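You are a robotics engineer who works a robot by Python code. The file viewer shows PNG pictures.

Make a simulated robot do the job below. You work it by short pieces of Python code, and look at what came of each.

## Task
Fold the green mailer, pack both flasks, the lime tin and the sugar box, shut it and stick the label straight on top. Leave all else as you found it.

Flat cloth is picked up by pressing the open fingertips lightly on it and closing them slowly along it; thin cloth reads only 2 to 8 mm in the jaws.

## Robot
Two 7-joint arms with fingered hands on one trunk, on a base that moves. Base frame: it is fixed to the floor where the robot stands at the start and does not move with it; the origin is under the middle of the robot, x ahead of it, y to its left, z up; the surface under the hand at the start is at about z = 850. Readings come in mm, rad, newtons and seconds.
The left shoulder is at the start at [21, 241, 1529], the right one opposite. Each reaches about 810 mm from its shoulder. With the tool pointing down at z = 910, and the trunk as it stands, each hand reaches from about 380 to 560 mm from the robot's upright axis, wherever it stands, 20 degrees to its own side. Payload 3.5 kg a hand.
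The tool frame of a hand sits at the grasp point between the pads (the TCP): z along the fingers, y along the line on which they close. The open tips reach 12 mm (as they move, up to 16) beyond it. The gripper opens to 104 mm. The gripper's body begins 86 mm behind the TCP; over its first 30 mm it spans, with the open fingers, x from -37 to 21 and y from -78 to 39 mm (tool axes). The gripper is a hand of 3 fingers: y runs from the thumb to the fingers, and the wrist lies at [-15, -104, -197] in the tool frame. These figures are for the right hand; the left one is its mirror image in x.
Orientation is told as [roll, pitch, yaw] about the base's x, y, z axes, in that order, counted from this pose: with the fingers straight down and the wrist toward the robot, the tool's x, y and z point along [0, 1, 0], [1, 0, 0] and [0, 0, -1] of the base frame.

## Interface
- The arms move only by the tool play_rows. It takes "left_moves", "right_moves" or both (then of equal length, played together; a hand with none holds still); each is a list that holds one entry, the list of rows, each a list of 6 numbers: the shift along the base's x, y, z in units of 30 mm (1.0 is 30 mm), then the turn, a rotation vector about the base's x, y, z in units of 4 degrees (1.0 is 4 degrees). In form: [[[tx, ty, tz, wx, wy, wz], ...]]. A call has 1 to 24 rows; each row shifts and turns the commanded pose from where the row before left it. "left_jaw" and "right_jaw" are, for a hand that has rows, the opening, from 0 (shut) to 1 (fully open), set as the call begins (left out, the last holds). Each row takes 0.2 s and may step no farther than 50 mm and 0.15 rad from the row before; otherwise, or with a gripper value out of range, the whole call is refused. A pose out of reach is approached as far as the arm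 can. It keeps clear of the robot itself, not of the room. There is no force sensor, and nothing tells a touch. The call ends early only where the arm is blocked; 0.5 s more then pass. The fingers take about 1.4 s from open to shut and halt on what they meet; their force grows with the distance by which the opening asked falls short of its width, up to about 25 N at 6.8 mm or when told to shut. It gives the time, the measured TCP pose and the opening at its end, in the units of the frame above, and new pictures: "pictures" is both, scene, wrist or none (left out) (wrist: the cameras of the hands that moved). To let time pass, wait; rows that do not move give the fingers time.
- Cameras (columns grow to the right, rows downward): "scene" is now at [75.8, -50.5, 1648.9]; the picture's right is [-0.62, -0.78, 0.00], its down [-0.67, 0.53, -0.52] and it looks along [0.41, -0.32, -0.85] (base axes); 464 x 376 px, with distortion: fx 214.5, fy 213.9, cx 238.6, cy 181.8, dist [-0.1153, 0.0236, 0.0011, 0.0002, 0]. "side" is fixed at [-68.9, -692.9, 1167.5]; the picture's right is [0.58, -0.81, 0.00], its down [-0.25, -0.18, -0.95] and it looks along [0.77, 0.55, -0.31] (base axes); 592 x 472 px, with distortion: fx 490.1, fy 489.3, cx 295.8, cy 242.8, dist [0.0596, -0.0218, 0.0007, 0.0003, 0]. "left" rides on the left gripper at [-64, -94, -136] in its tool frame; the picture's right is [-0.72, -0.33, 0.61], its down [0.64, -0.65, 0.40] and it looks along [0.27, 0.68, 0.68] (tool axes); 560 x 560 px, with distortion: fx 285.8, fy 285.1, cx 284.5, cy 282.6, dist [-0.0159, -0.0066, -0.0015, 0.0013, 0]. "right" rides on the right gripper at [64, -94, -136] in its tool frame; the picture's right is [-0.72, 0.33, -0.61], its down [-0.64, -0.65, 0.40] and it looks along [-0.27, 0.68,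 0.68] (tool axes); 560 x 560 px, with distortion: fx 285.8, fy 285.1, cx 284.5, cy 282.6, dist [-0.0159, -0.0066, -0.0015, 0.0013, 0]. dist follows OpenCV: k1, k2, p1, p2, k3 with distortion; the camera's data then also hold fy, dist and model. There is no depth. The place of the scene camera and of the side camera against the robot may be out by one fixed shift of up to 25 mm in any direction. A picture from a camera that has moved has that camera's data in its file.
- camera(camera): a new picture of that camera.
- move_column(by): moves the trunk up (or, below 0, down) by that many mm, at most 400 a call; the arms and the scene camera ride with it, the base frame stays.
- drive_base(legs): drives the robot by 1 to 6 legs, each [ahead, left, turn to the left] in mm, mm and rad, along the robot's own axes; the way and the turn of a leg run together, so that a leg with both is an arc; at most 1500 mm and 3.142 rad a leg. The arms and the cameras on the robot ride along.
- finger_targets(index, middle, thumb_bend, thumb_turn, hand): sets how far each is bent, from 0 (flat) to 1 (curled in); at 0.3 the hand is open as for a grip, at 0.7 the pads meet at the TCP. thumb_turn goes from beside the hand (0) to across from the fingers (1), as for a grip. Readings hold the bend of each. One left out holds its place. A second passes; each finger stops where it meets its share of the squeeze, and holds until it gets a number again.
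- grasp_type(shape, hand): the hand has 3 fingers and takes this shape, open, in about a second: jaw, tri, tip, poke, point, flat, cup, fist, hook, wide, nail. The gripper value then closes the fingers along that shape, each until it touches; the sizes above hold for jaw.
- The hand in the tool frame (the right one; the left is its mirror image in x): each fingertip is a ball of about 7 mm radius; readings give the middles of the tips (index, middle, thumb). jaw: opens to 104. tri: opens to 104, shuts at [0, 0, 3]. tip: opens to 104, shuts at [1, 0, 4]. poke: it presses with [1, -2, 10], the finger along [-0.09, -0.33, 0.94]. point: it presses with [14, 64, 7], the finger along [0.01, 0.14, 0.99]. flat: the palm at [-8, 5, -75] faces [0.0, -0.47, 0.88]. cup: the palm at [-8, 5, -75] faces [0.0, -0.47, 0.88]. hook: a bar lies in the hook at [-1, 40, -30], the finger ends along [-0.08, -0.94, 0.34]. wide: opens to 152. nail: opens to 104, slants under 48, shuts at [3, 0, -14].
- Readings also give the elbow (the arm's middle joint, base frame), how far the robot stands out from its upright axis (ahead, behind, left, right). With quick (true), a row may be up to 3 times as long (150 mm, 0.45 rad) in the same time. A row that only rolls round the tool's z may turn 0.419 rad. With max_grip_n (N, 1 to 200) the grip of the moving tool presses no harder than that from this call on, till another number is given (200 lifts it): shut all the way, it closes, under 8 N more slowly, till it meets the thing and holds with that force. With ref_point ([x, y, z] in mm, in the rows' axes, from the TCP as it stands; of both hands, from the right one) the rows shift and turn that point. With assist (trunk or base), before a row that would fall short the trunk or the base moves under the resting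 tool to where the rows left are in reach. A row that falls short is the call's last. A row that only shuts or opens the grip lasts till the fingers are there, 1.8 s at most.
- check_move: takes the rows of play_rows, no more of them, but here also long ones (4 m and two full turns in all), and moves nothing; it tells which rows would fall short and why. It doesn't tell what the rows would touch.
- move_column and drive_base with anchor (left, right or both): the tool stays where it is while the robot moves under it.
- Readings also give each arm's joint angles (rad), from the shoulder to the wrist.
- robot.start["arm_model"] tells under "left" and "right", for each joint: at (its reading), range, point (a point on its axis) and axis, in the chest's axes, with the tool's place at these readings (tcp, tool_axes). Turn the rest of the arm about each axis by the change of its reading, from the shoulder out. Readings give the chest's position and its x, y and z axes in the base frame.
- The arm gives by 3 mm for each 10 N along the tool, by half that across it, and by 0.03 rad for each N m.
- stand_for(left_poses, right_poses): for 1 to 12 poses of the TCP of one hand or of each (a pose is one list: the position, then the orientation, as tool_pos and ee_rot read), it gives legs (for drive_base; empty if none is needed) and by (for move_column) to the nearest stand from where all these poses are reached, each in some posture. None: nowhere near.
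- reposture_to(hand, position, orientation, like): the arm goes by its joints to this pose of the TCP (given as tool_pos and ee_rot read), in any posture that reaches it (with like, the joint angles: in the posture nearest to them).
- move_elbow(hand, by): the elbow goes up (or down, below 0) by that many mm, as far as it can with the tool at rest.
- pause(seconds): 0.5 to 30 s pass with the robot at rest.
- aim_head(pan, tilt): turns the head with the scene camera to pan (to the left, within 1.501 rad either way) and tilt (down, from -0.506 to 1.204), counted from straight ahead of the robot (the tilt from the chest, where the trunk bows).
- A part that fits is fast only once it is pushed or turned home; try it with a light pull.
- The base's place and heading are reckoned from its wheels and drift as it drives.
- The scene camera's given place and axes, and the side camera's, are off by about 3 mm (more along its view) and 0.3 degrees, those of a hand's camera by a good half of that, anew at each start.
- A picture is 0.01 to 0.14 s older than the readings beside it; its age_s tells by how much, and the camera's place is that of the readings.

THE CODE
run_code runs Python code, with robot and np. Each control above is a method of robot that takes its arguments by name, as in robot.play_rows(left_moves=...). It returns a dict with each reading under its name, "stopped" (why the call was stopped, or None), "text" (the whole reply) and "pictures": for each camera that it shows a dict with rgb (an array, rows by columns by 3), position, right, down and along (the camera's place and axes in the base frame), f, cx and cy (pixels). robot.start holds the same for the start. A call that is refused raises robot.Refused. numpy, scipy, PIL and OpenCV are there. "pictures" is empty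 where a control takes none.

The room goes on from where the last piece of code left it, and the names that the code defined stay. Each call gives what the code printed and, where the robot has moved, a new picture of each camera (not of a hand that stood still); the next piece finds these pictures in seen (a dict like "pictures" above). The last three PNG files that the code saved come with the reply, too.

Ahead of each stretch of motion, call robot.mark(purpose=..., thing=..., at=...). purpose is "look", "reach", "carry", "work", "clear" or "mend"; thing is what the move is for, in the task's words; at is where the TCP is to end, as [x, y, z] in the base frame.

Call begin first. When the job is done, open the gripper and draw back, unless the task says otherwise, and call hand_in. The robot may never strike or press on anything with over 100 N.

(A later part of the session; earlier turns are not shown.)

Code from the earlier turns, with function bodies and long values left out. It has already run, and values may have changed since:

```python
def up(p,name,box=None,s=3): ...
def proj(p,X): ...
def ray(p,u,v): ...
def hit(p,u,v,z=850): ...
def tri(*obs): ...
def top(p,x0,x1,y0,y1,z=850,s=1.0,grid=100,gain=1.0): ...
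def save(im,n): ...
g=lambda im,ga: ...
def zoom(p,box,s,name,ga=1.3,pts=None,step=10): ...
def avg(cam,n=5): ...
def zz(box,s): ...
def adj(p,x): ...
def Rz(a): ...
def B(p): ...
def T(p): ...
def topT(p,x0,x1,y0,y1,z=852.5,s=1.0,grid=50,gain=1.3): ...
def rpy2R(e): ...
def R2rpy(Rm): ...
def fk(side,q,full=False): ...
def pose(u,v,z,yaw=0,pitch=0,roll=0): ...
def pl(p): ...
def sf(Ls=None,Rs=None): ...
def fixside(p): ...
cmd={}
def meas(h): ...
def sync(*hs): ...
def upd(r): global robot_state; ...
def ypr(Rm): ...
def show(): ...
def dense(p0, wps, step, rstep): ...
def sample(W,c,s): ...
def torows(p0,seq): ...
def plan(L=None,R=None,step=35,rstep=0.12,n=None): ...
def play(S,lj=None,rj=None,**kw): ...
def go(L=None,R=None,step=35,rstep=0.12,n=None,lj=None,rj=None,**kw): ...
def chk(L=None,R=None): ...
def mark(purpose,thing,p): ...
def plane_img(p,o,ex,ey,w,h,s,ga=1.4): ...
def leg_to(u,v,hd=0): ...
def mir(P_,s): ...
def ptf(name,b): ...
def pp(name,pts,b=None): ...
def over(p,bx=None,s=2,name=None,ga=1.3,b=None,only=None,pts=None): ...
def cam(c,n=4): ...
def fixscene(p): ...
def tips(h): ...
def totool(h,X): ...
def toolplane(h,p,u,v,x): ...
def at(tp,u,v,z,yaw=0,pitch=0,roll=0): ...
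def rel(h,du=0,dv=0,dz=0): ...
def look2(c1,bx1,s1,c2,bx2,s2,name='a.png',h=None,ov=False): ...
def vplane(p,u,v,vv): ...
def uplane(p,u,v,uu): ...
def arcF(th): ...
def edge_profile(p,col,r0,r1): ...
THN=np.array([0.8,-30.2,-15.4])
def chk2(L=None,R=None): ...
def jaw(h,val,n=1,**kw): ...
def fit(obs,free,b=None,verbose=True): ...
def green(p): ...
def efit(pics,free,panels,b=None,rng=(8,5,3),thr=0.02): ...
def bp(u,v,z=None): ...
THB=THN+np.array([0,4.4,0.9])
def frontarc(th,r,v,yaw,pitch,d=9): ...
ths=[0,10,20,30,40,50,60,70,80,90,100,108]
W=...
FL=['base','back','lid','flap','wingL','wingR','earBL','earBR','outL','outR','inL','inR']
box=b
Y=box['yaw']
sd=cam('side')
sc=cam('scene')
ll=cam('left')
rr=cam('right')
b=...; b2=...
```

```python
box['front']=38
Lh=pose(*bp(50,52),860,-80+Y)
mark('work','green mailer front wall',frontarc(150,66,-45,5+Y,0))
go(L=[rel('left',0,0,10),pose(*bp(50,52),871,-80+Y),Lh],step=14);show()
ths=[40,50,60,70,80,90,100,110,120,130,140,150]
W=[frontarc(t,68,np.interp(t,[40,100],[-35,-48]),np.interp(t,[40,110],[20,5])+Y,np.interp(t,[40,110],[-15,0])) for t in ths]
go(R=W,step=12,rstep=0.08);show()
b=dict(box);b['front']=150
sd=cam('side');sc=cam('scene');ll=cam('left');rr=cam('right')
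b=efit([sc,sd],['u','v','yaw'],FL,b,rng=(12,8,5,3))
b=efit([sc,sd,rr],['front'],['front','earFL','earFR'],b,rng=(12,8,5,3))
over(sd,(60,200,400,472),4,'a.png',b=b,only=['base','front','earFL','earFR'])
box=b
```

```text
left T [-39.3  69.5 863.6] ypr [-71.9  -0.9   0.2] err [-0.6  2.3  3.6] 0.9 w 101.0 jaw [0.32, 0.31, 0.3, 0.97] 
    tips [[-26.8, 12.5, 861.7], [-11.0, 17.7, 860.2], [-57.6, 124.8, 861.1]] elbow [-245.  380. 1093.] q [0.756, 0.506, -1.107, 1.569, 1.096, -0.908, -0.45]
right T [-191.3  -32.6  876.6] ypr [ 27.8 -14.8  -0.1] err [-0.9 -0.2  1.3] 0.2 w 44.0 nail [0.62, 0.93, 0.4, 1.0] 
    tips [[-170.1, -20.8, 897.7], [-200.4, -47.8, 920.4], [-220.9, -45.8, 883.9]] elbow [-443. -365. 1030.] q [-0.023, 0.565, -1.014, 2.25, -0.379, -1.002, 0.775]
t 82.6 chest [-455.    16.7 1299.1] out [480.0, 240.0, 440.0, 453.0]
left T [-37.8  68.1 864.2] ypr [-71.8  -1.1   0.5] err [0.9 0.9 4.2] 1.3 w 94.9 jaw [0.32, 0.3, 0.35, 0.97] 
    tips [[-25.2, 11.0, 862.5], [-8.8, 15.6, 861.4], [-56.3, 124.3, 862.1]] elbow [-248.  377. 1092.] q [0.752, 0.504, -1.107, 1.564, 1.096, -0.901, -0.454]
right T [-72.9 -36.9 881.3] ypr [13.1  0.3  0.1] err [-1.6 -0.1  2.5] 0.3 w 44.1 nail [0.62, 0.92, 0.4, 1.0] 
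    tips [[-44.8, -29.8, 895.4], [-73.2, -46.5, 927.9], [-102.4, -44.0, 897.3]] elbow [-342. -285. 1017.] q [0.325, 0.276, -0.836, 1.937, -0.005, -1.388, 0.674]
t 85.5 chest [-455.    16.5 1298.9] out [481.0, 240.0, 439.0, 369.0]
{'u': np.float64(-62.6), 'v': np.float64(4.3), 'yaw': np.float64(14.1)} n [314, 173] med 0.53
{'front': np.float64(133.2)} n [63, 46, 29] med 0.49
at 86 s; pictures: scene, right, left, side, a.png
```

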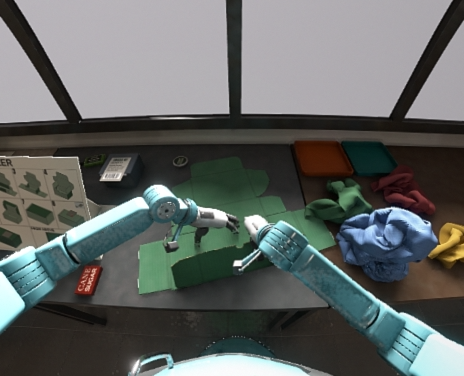

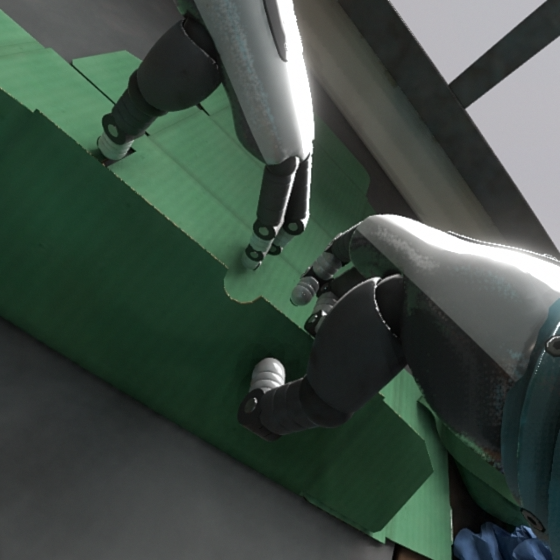

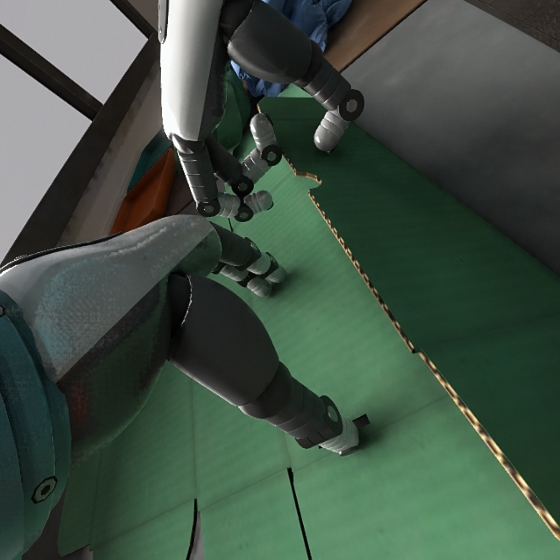

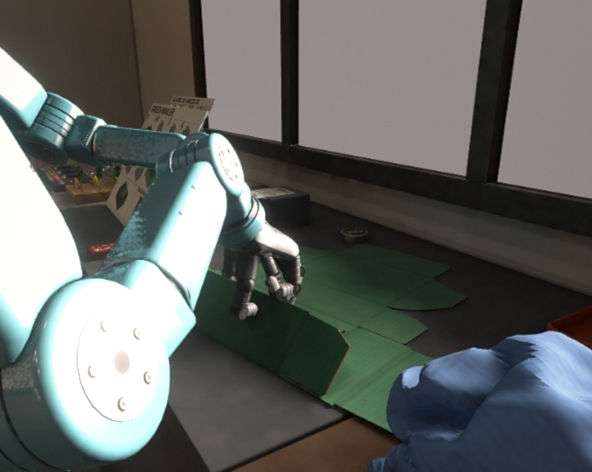

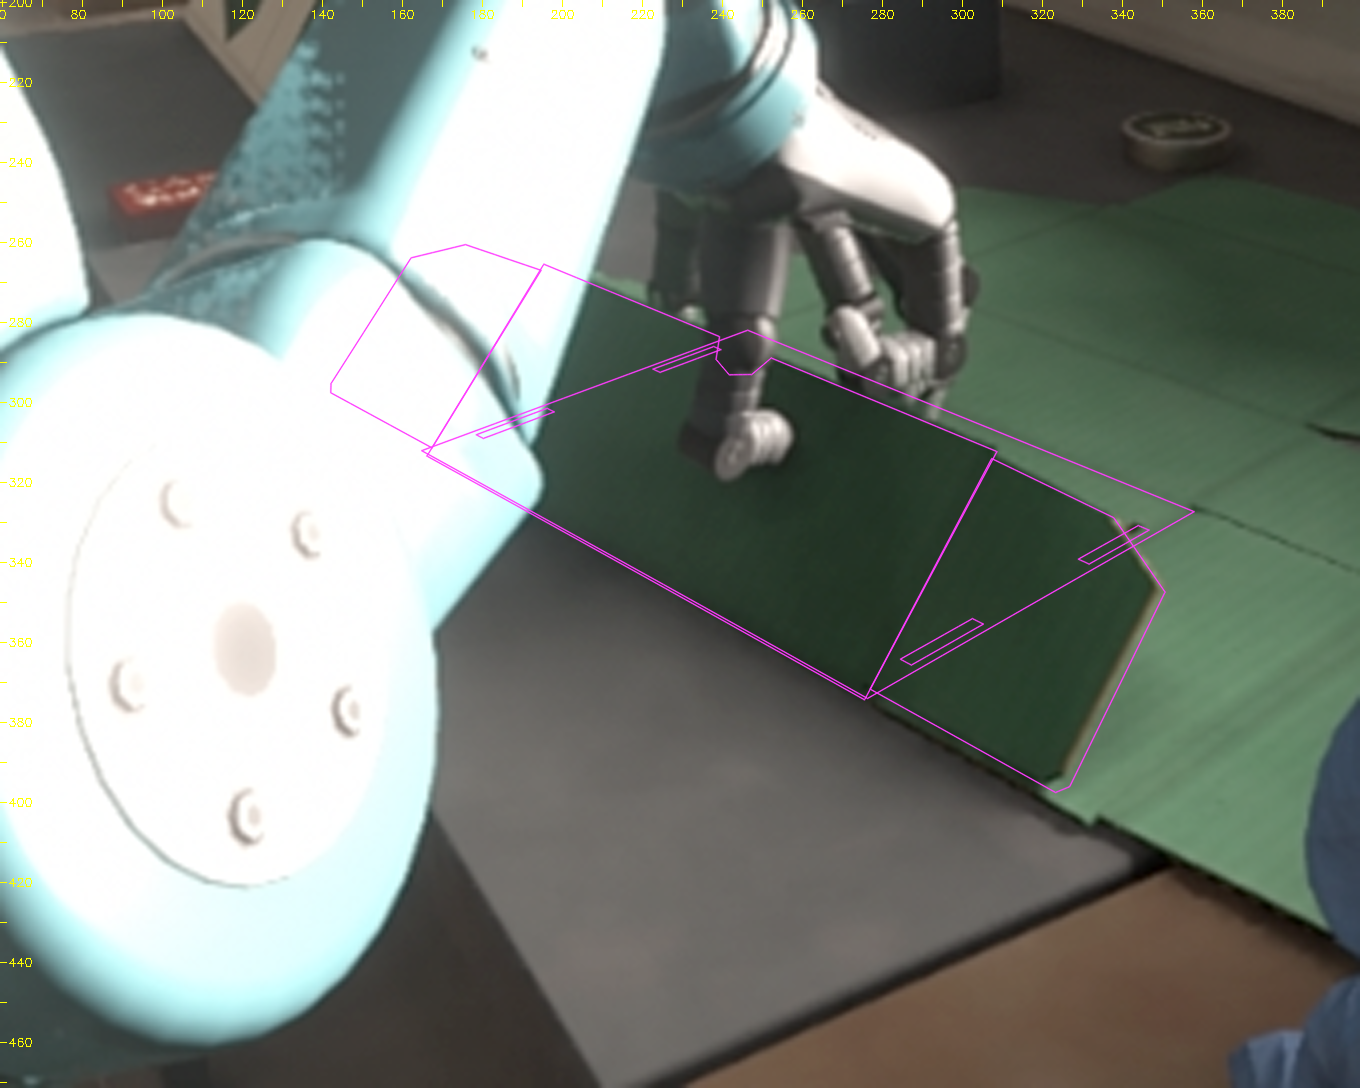

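```python
def tob(X):
    q=Rz(np.radians(box['yaw'])).T@(np.array(X,float)-[box['u'],box['v'],0]);return q
def tpos(h,tp):
    p,Rm=meas(h);return T(p+Rm@np.array(tp,float))
q=tob(tpos('right',THB));print(q)
Y=box['yaw'];v0=q[1]
go(R=[frontarc(t,r,v0,13,0,d=8) for t,r in((140,55),(147,56),(154,57))],step=7);show()
b=dict(box);b['front']=152
sd=cam('side');sc=cam('scene');ll=cam('left');rr=cam('right')
b=efit([sc,sd],['u','v','yaw'],FL,b,rng=(12,8,5,3))
b=efit([sc,sd,rr],['front'],['front','earFL','earFR'],b,rng=(12,8,5,3));box=b
over(sd,(160,220,400,440),4,'a.png',b=b,only=['base','front','earFL','earFR'])
go(R=[frontarc(t,r,v0,13,0) for t,r in((140,60),(125,64),(110,66),(95,66),(80,66))],step=16);show()
sd=cam('side');sc=cam('scene');ll=cam('left');rr=cam('right')
for f0 in (80,90,100):
    b=dict(box);b['front']=f0;b2=efit([sc,sd,ll,rr],['front'],['front','earFL','earFR'],b,rng=(12,8,5,3))
b['front']=90
over(sd,(160,220,400,440),4,'b.png',b=b,only=['base','front','earFL','earFR'])
```

```text
[-45.6682199  -36.23218086 895.92961095]
left T [-38.1  68.5 864.6] ypr [-71.6  -1.1   0.5] err [0.5 1.2 4.6] 1.3 w 94.4 jaw [0.32, 0.31, 0.35, 0.97] 
    tips [[-25.3, 11.5, 862.9], [-9.3, 16.9, 861.6], [-58.1, 123.6, 862.3]] elbow [-248.  377. 1092.] q [0.752, 0.504, -1.105, 1.564, 1.094, -0.899, -0.452]
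right T [-59.6 -32.3 877.1] ypr [13.1  0.3  0.2] err [-3.   0.6  7.9] 0.3 w 43.4 nail [0.62, 0.93, 0.41, 1.0] 
    tips [[-31.6, -25.2, 891.2], [-60.8, -42.2, 924.7], [-89.1, -39.4, 893.1]] elbow [-335. -279. 1017.] q [0.353, 0.251, -0.831, 1.874, 0.007, -1.358, 0.663]
t 89.2 chest [-456.3   16.5 1299.6] out [484.0, 240.0, 439.0, 362.0]
{'u': np.float64(-56.1), 'v': np.float64(7.2), 'yaw': np.float64(14.8)} n [304, 166] med 0.53
{'front': np.float64(139.3)} n [66, 37, 37] med 0.5
left T [-38.1  68.3 863.9] ypr [-71.7  -1.    0.3] err [0.6 1.1 3.9] 1.2 w 94.9 jaw [0.32, 0.3, 0.35, 0.97] 
    tips [[-25.4, 11.3, 862.1], [-9.0, 16.0, 860.2], [-57.8, 123.5, 861.6]] elbow [-248.  380. 1091.] q [0.752, 0.508, -1.105, 1.569, 1.098, -0.901, -0.452]
right T [-115.7  -47.7  900.7] ypr [13.   0.   0.1] err [-0.3 -0.1  0.3] 0.1 w 43.7 nail [0.62, 0.93, 0.41, 1.0] 
    tips [[-87.6, -40.6, 914.9], [-118.1, -57.0, 947.3], [-144.6, -53.6, 915.7]] elbow [-361. -305. 1014.] q [0.241, 0.342, -0.86, 2.143, -0.051, -1.487, 0.709]
t 92.3 chest [-453.1   16.7 1298.7] out [481.0, 240.0, 440.0, 390.0]
{'front': np.float64(80.3)} n [67, 46, 24, 34] med 1.0
{'front': np.float64(78.4)} n [66, 41, 12, 33] med 0.84
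{'front': np.float64(98.6)} n [36, 32, 9, 15] med 1.01
at 93 s; pictures: scene, right, side, a.png, b.png
```

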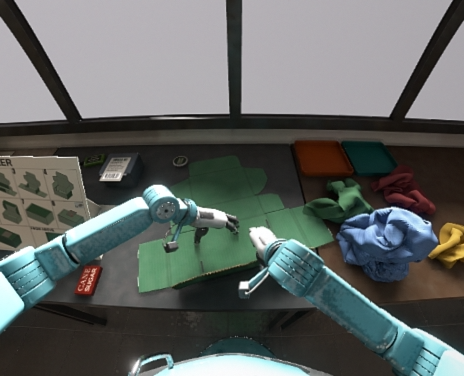

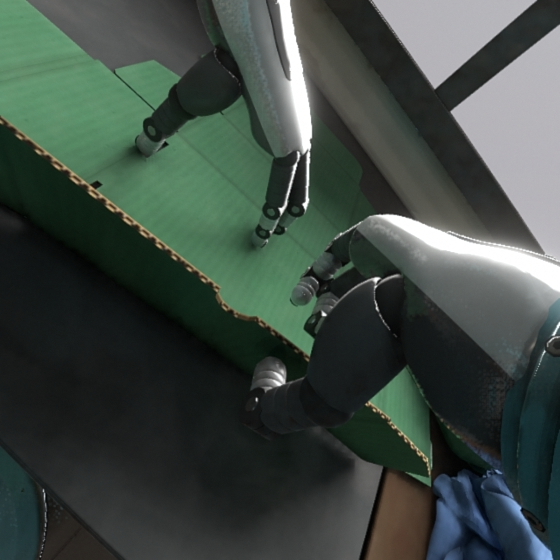

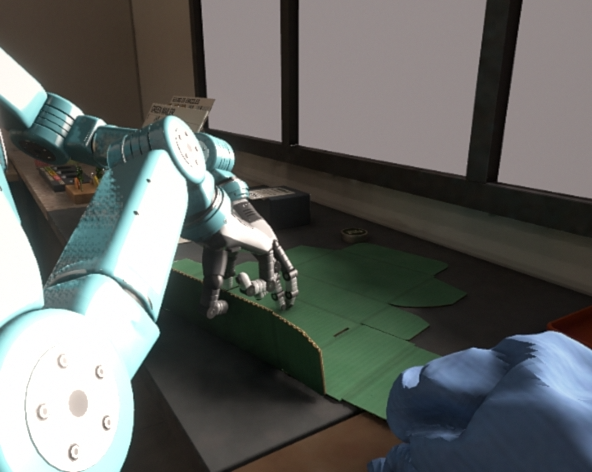

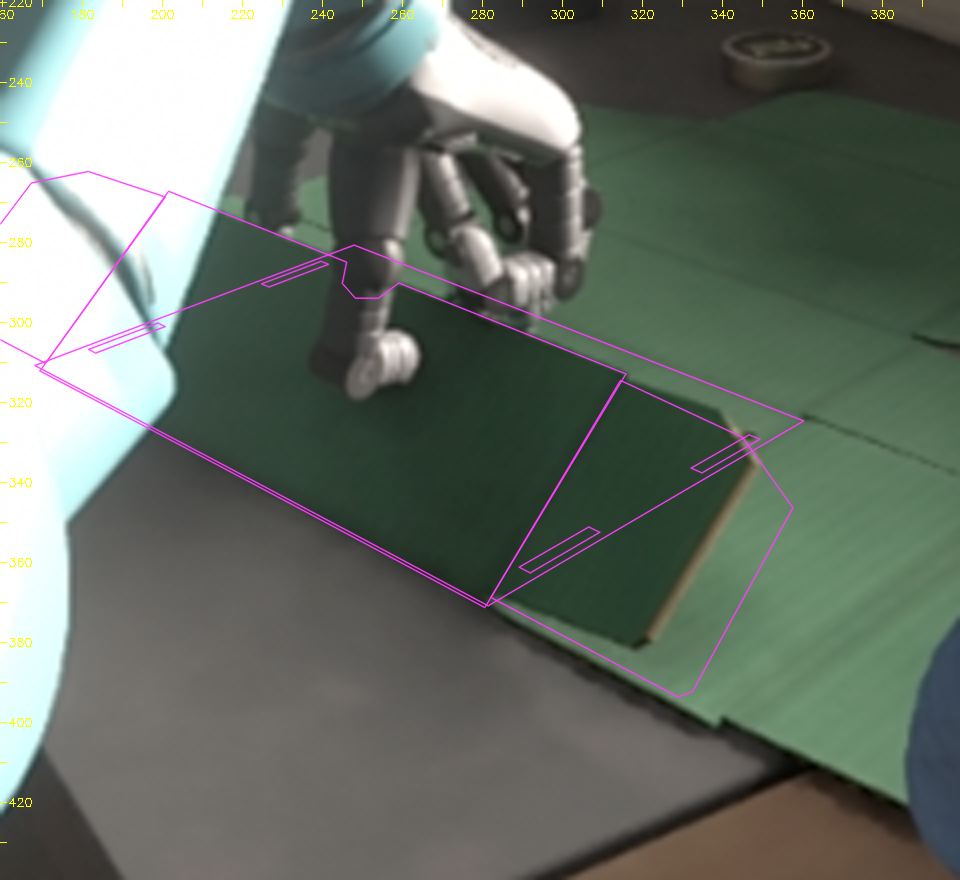

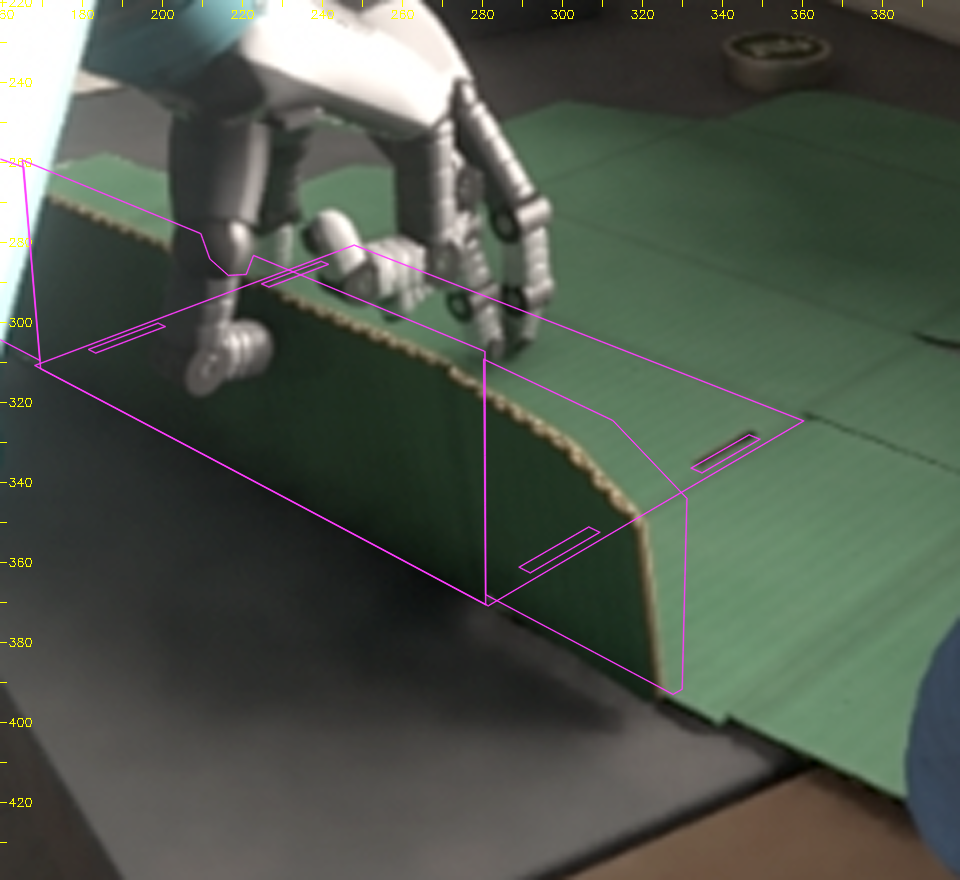

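```python
Y=box['yaw']
mark('clear','green mailer front wall',frontarc(50,70,v0,13,0))
go(R=[frontarc(t,r,v0,13,0) for t,r in((65,68),(50,70))],step=16);show()
sd=cam('side');sc=cam('scene');ll=cam('left');rr=cam('right')
for f0 in (55,65,75):
    b=dict(box);b['front']=f0;b2=efit([sc,sd,ll,rr],['front'],['front','earFL','earFR'],b,rng=(12,8,5,3))
b['front']=65
over(sd,(160,220,400,440),4,'b.png',b=b,only=['base','front','earFL','earFR'])
over(sc,(120,140,350,330),5,'a.png',b=b)
```

```text
left T [-38.4  68.3 863.4] ypr [-71.8  -1.1   0.2] err [0.3 1.  3.4] 1.2 w 94.4 jaw [0.32, 0.3, 0.35, 0.97] 
    tips [[-25.8, 11.2, 861.7], [-9.4, 16.0, 859.8], [-58.1, 123.5, 861.1]] elbow [-248.  380. 1091.] q [0.752, 0.508, -1.105, 1.569, 1.1, -0.902, -0.456]
right T [-144.4  -56.6  884.3] ypr [13.   0.1  0.1] err [ 1.5 -1.  -0.5] 0.1 w 43.7 nail [0.62, 0.93, 0.41, 1.0] 
    tips [[-116.4, -49.5, 898.4], [-144.7, -66.5, 931.6], [-173.3, -62.5, 899.4]] elbow [-392. -321. 1009.] q [0.15, 0.394, -0.883, 2.192, -0.112, -1.442, 0.74]
t 94.0 chest [-453.1   16.5 1298.7] out [481.0, 240.0, 440.0, 406.0]
{'front': np.float64(54.2)} n [34, 27, 17, 40] med 1.48
{'front': np.float64(61.5)} n [49, 45, 24, 47] med 1.0
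{'front': np.float64(75.3)} n [47, 26, 12, 19] med 1.26
at 95 s; pictures: scene, right, side, b.png, a.png
```

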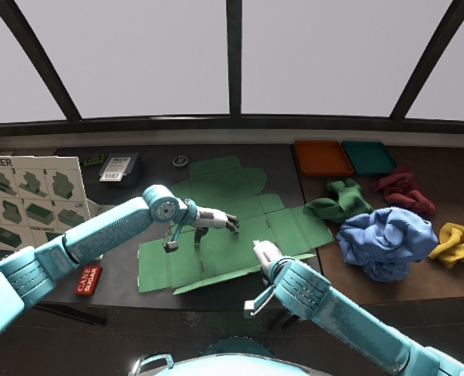

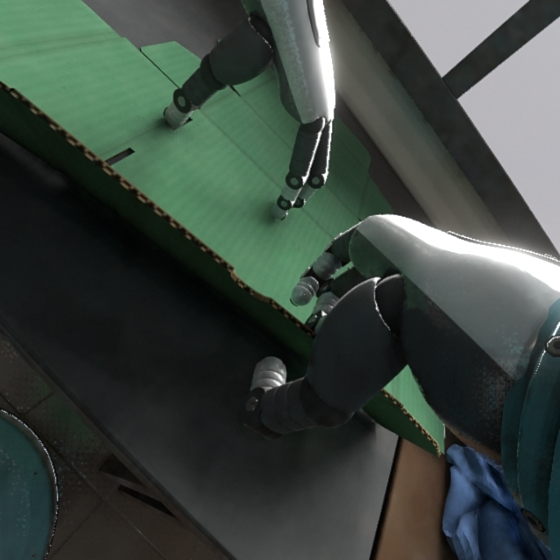

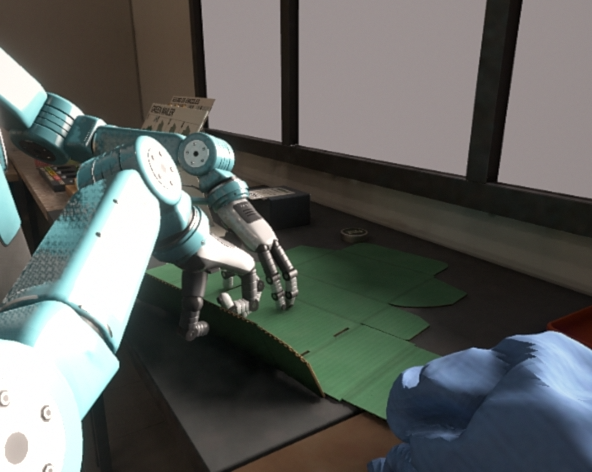

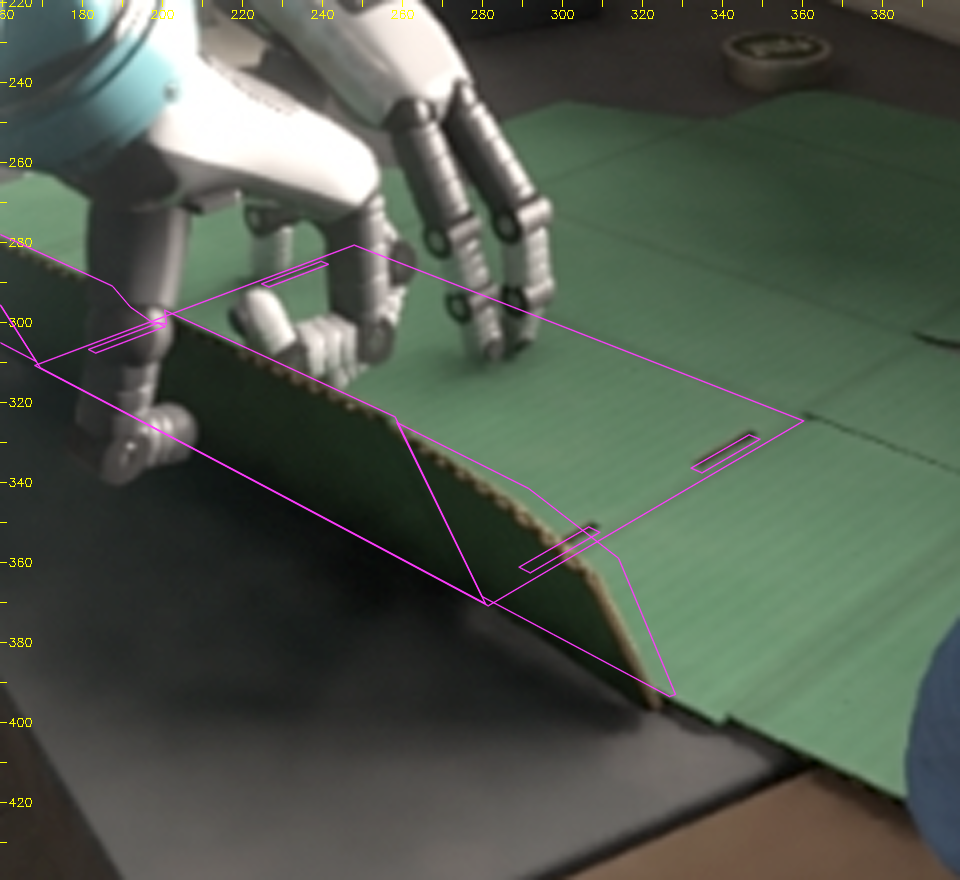

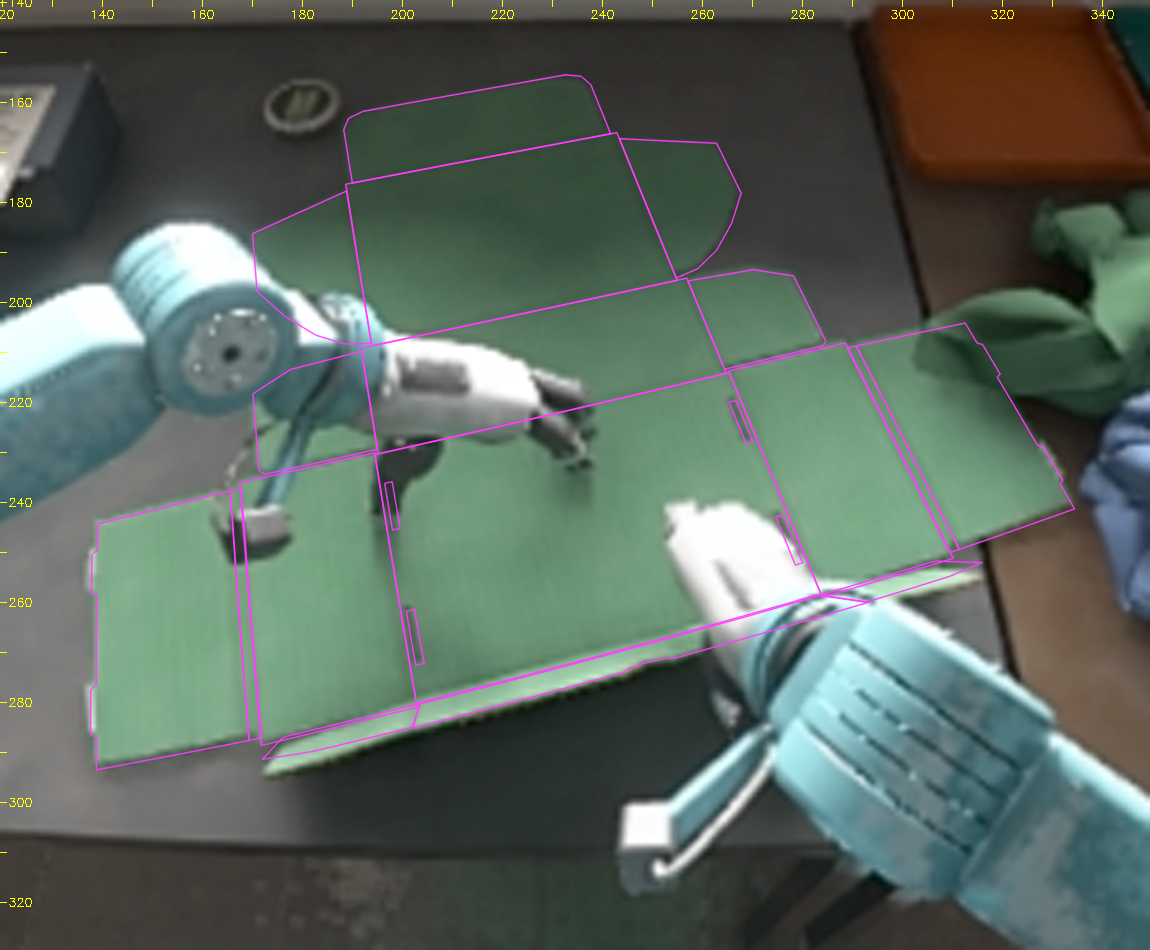

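```python
box['front']=62;box['earFL']=box['earFR']=-4
sc=cam('scene',6);CL1=sc
def wallpinch(b,v=-55,r=54,ang=62):
    bb=dict(b);bb['front']=ang
    X=pp('front',[-76.7-r,v,-1.2],bb)
    return at([0,0,3.5],*X,b['yaw'],-(90-ang)+3)
Pn=wallpinch(box)
print(chk2(R=Pn))
mark('reach','green mailer front wall',Pn)
upd(robot.grasp_type(shape='jaw',hand='right'))
go(R=Pn,rj=0.35,step=10,rstep=0.08)
jaw('right',0.0,max_grip_n=22);show()
look2('right',(150,200,400,450),3.5,'side',(120,220,370,440),3.5,name='a.png',ov=True)
```

```text
every row is in reach
left T [-38.8  68.2 862.1] ypr [-71.8  -1.1   0.2] err [-0.1  1.   2.1] 1.2 w 94.2 jaw [0.32, 0.3, 0.35, 0.97] 
    tips [[-26.2, 11.2, 860.4], [-9.8, 15.9, 860.6], [-58.0, 125.1, 859.4]] elbow [-245.  379. 1093.] q [0.752, 0.508, -1.105, 1.567, 1.098, -0.901, -0.456]
right T [-143.1  -70.2  901.8] ypr [ 15. -25.  -0.] err [-0.8  2.2 -0.5] 0.1 w 0.0 jaw [0.7, 0.7, 0.7, 1.0] 
    tips [[-138.3, -62.3, 900.2], [-134.0, -79.1, 901.5], [-148.5, -70.6, 895.7]] elbow [-459. -367. 1035.] q [-0.089, 0.574, -0.908, 2.243, -0.641, -0.955, 1.012]
t 101.4 chest [-453.3   17.4 1299.8] out [481.0, 240.0, 440.0, 458.0]
at 102 s; pictures: scene, right, side, a.png
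```

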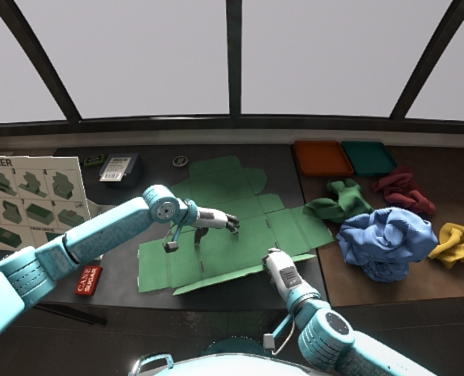

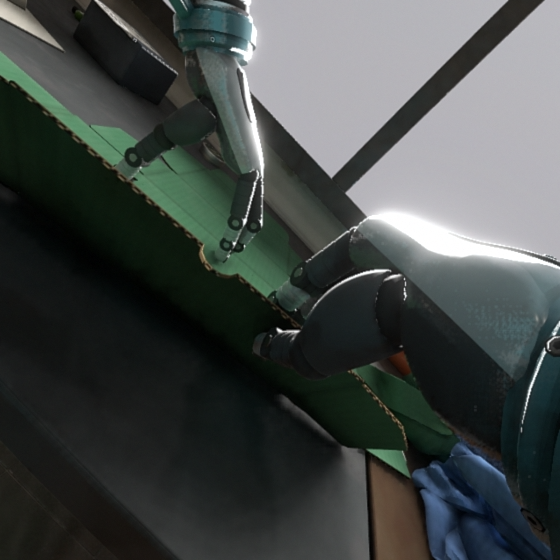

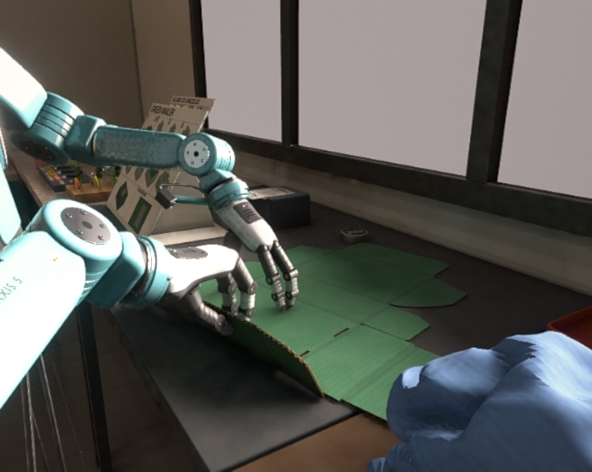

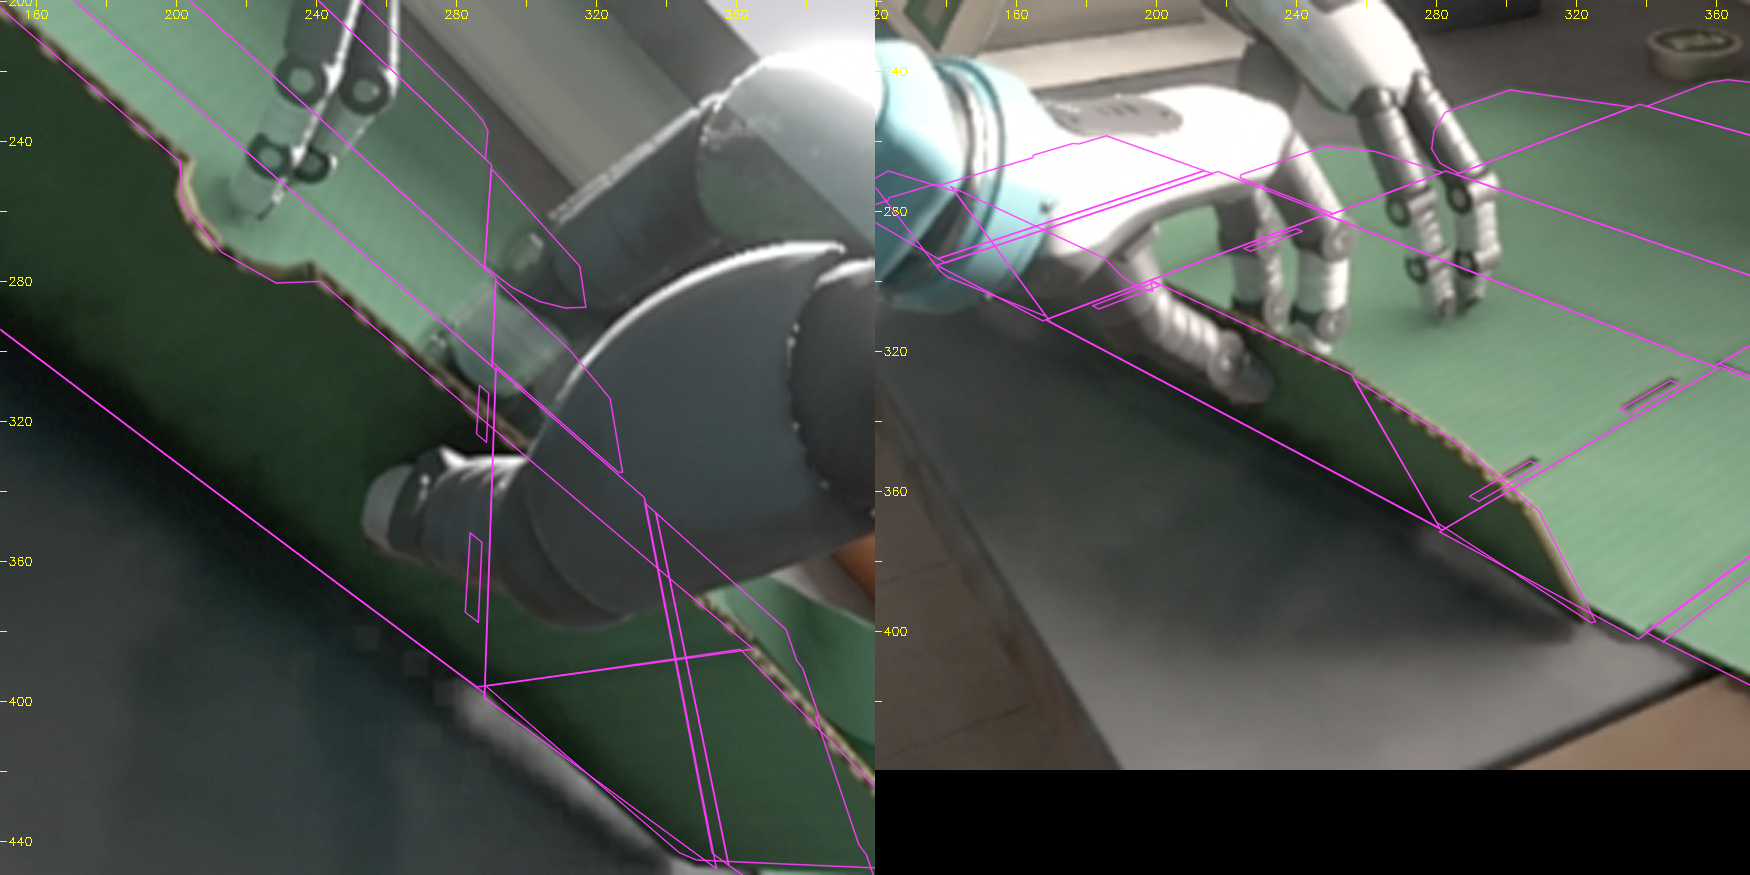

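```python
mark('clear','green mailer base',rel('left',-15,0,80))
go(L=rel('left',-15,0,80),step=25)
mark('carry','green mailer',B([-195,0,902]))
r=upd(robot.drive_base(legs=[leg_to(-595,52)],anchor='right'));sync();show()
b0=dict(box);G0=cmd['right']
def carry(b0,G0,u,v,yaw):
    Rr=Rz(np.radians(yaw-b0['yaw']));p=B(Rr@(T(G0[0])-[b0['u'],b0['v'],0])+[u,v,0]);return p,Rr@G0[1]
W=[carry(b0,G0,-94,25,17),carry(b0,G0,-110,76,19)]
print(chk2(R=W))
go(R=W,step=10,rstep=0.03);show()
sc=cam('scene');sd=cam('side')
b=dict(box);b.update(u=-110,v=76,yaw=19)
b=efit([sc,sd],['u','v','yaw'],FL,b,rng=(14,10,6,3))
over(sc,(110,130,360,320),5,'a.png',b=b)
```

```text
left T [-172.3  104.2  941.4] ypr [-71.8  -0.1   0. ] err [0. 0. 0.] 0.0 w 94.6 jaw [0.32, 0.3, 0.35, 0.97] 
    tips [[-159.7, 47.2, 938.7], [-143.1, 51.9, 937.6], [-191.5, 161.2, 939.8]] elbow [-353.  433. 1116.] q [0.846, 0.579, -1.082, 1.808, 1.1, -1.07, -0.255]
right T [-140.3  -71.5  902.8] ypr [ 15.1 -25.   -0. ] err [0. 0. 0.] 0.0 w 0.0 jaw [0.7, 0.7, 0.71, 1.0] 
    tips [[-136.3, -63.3, 901.5], [-131.7, -79.9, 902.0], [-145.7, -71.9, 896.7]] elbow [-492. -342. 1043.] q [0.222, 0.597, -0.82, 2.0, -0.278, -0.827, 0.935]
t 106.6 chest [-572.1   50.9 1300.1] out [490.0, 240.0, 457.0, 466.0]
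every row is in reach
left T [-172.2  104.3  941.4] ypr [-71.8  -0.1   0. ] err [0.1 0.  0. ] 0.0 w 94.6 jaw [0.32, 0.3, 0.35, 0.97] 
    tips [[-159.7, 47.2, 938.7], [-143.0, 51.9, 937.6], [-191.5, 161.2, 939.8]] elbow [-353.  433. 1116.] q [0.846, 0.579, -1.082, 1.81, 1.1, -1.07, -0.255]
right T [-187.6   -8.3  903.1] ypr [ 19.3 -25.1  -0.2] err [0.7 0.4 0.3] 0.2 w 0.0 jaw [0.7, 0.71, 0.71, 1.0] 
    tips [[-182.6, -0.9, 903.3], [-179.2, -16.5, 902.5], [-192.0, -8.4, 897.8]] elbow [-513. -307. 1019.] q [0.148, 0.476, -0.899, 2.065, -0.398, -0.902, 0.878]
t 108.9 chest [-571.9   51.  1300.1] out [467.0, 240.0, 457.0, 430.0]
{'u': np.float64(-89.1), 'v': np.float64(63.5), 'yaw': np.float64(18.9)} n [174, 100] med 1.06
at 109 s; pictures: scene, right, left, side, a.png
```

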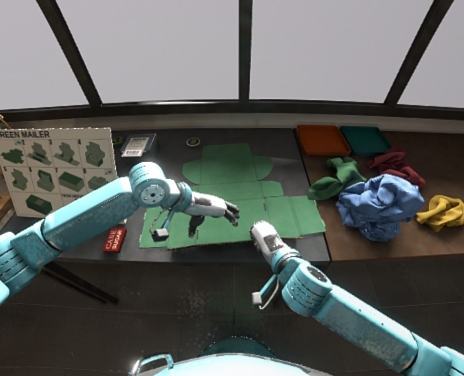

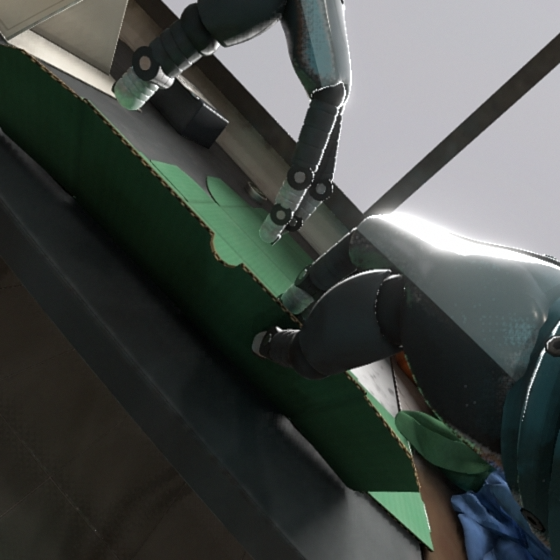

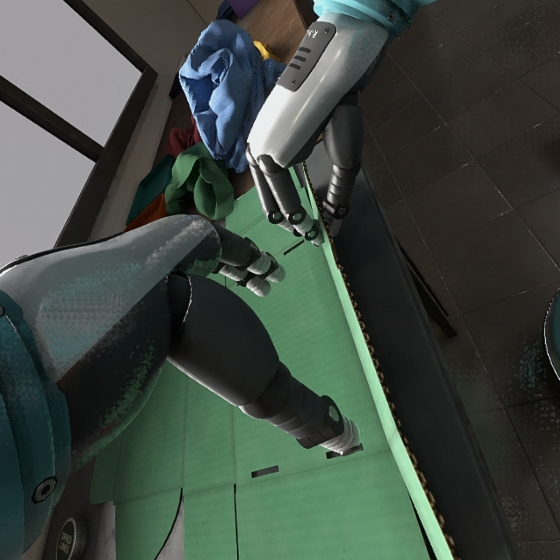

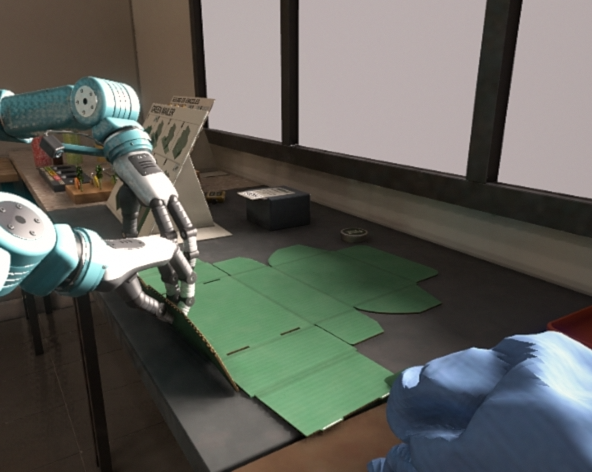

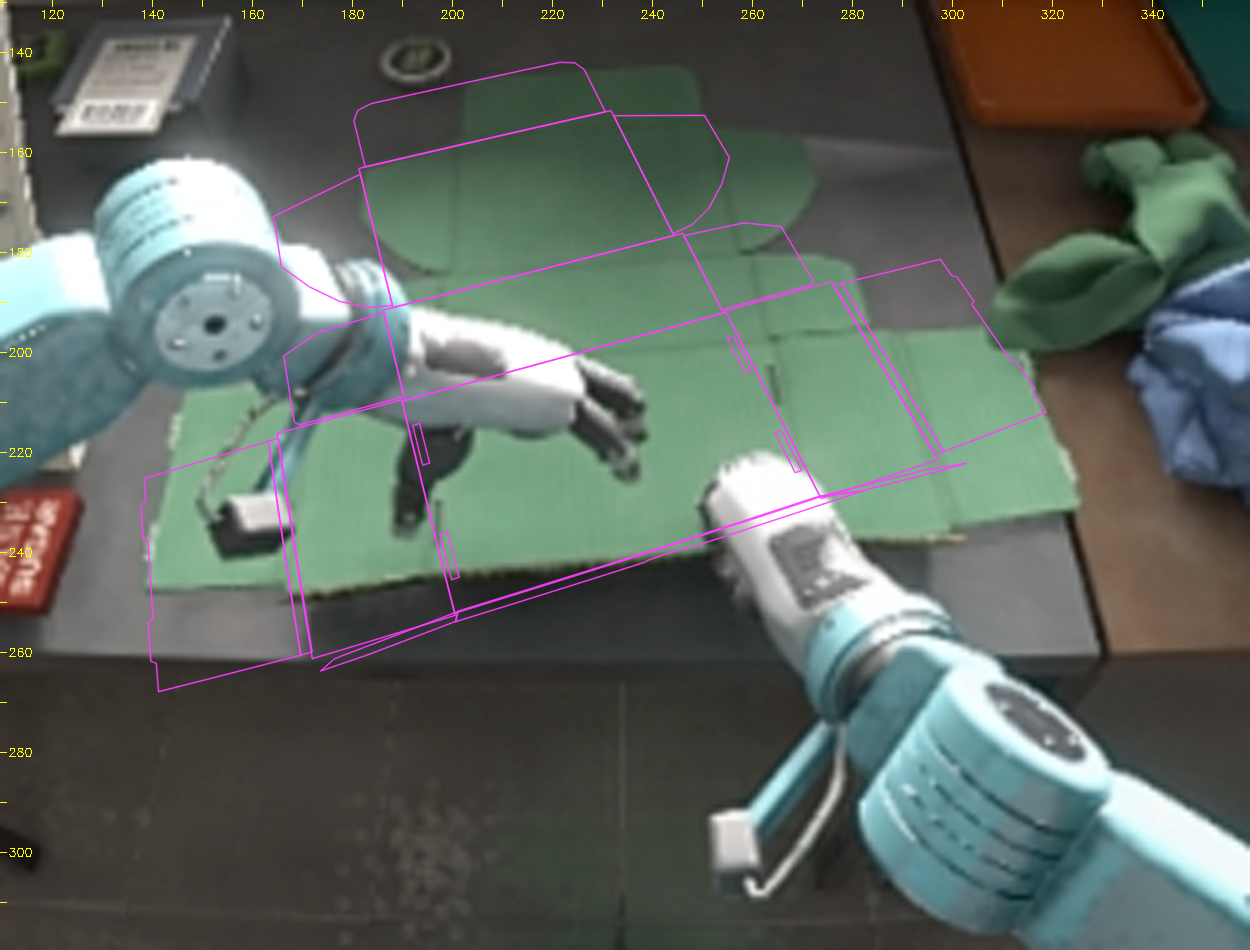

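```python
b=dict(box);b.update(u=-82,v=54,yaw=4.5)
ll=cam('left');rr=cam('right')
for p in(sc,sd,ll): efit([p],['u','v','yaw'],FL,b,rng=(12,8,5,3))
box=efit([sc,sd],['u','v','yaw'],FL,b,rng=(12,8,5,3))
over(sc,(110,130,360,280),5,'a.png')
a=topT(CL1,-200,280,-520,-100,862,1.8);b_=topT(sc,-200,280,-520,-100,862,1.8)
save(np.hstack([a,b_]),'b.png')
```

```text
{'u': np.float64(-93.8), 'v': np.float64(56.6), 'yaw': np.float64(5.3)} n [256] med 0.49
{'u': np.float64(-93.6), 'v': np.float64(57.0), 'yaw': np.float64(5.0)} n [189] med 0.49
{'u': np.float64(-94.7), 'v': np.float64(53.9), 'yaw': np.float64(6.4)} n [140] med 0.86
{'u': np.float64(-93.8), 'v': np.float64(57.0), 'yaw': np.float64(5.1)} n [256, 190] med 0.48
at 111 s; pictures: a.png, b.png
```

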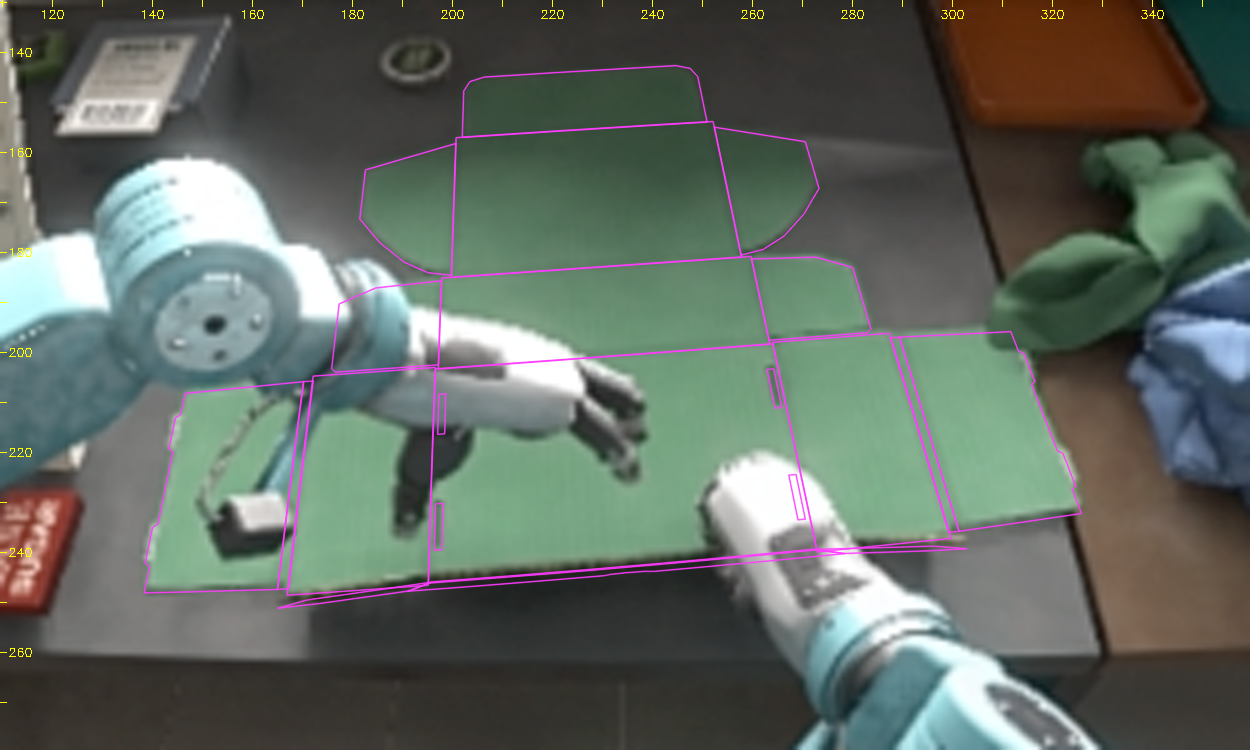

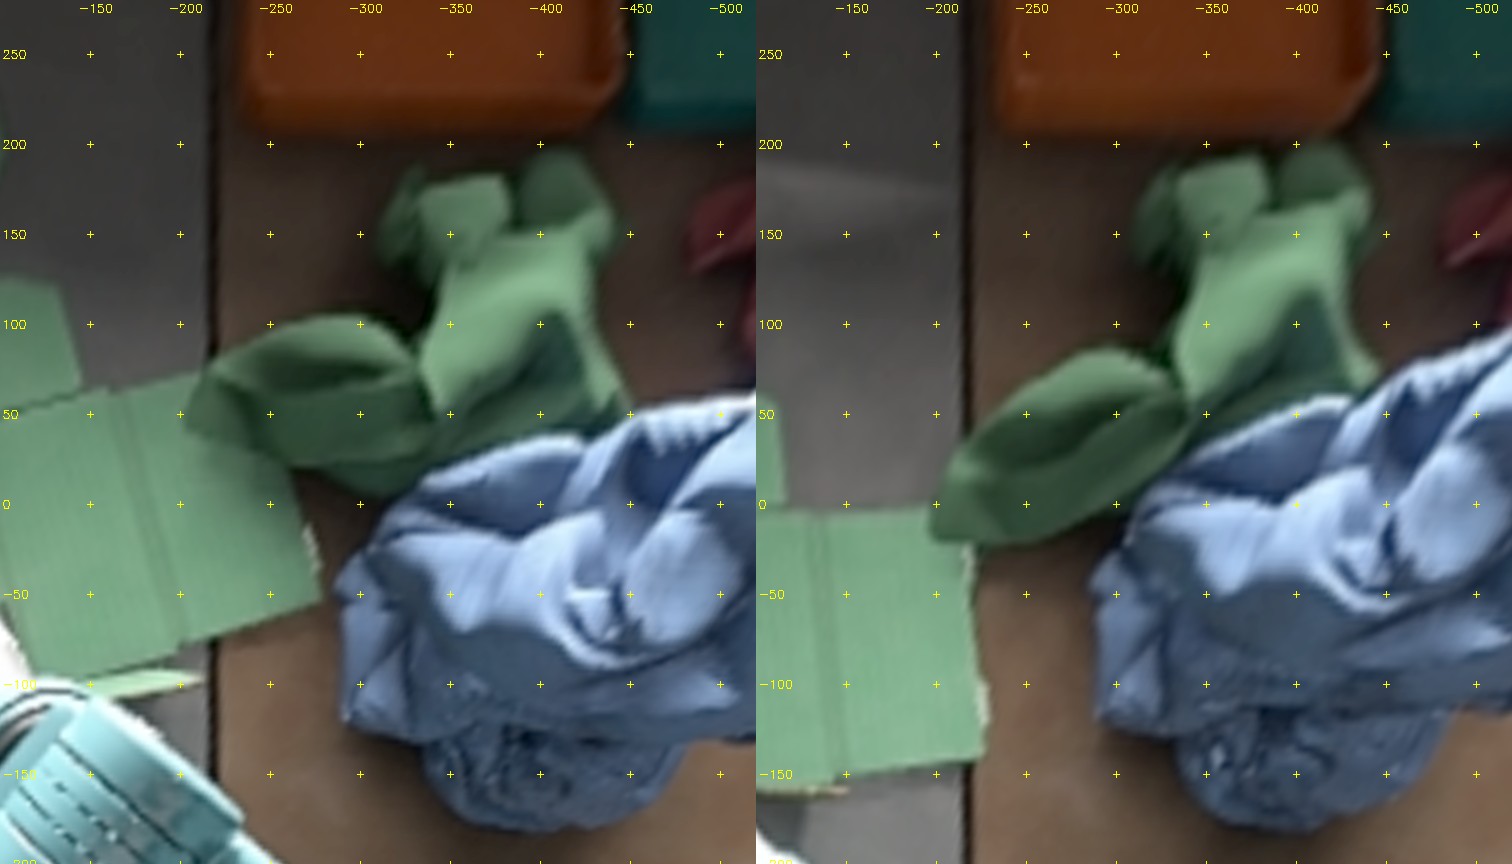

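```python
p0=T(cmd['right'][0])
def P_(du,dv,yaw): return pose(p0[0]+du,p0[1]+dv,p0[2],yaw,-25)
W=[P_(-4,22,19),P_(-22,24,12),P_(-46,22,4)]
print(chk2(R=W))
mark('carry','green mailer',W[-1])
go(R=W,L=rel('left',-40,10,0),step=10,rstep=0.04);show()
sc=cam('scene');sd=cam('side')
b=dict(box);b.update(u=-135,v=72,yaw=1)
box=efit([sc,sd],['u','v','yaw'],FL,b,rng=(14,10,6,3))
over(sc,(110,130,360,290),5,'a.png')
```

```text
every row is in reach
left T [-211.5  114.8  940.7] ypr [-71.8  -0.1   0. ] err [ 0.8  0.6 -0.7] 0.0 w 94.6 jaw [0.32, 0.3, 0.35, 0.97] 
    tips [[-199.0, 57.8, 938.0], [-182.3, 62.4, 936.9], [-230.8, 171.8, 939.1]] elbow [-376.  457. 1113.] q [0.778, 0.667, -1.082, 1.983, 1.035, -1.072, -0.164]
right T [-234.2   12.5  903.5] ypr [  4.1 -25.3  -0.1] err [-0.  -0.9  0.7] 0.3 w 0.0 jaw [0.7, 0.7, 0.7, 1.0] 
    tips [[-228.8, 20.2, 902.2], [-226.2, 1.9, 903.0], [-239.6, 11.9, 898.8]] elbow [-569. -242. 1002.] q [-0.04, 0.257, -0.948, 2.077, -0.813, -1.136, 1.004]
t 115.7 chest [-572.    51.1 1299.8] out [426.0, 240.0, 479.0, 363.0]
{'u': np.float64(-142.0), 'v': np.float64(77.6), 'yaw': np.float64(5.7)} n [261, 206] med 0.55
at 116 s; pictures: scene, right, left, side, a.png
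```

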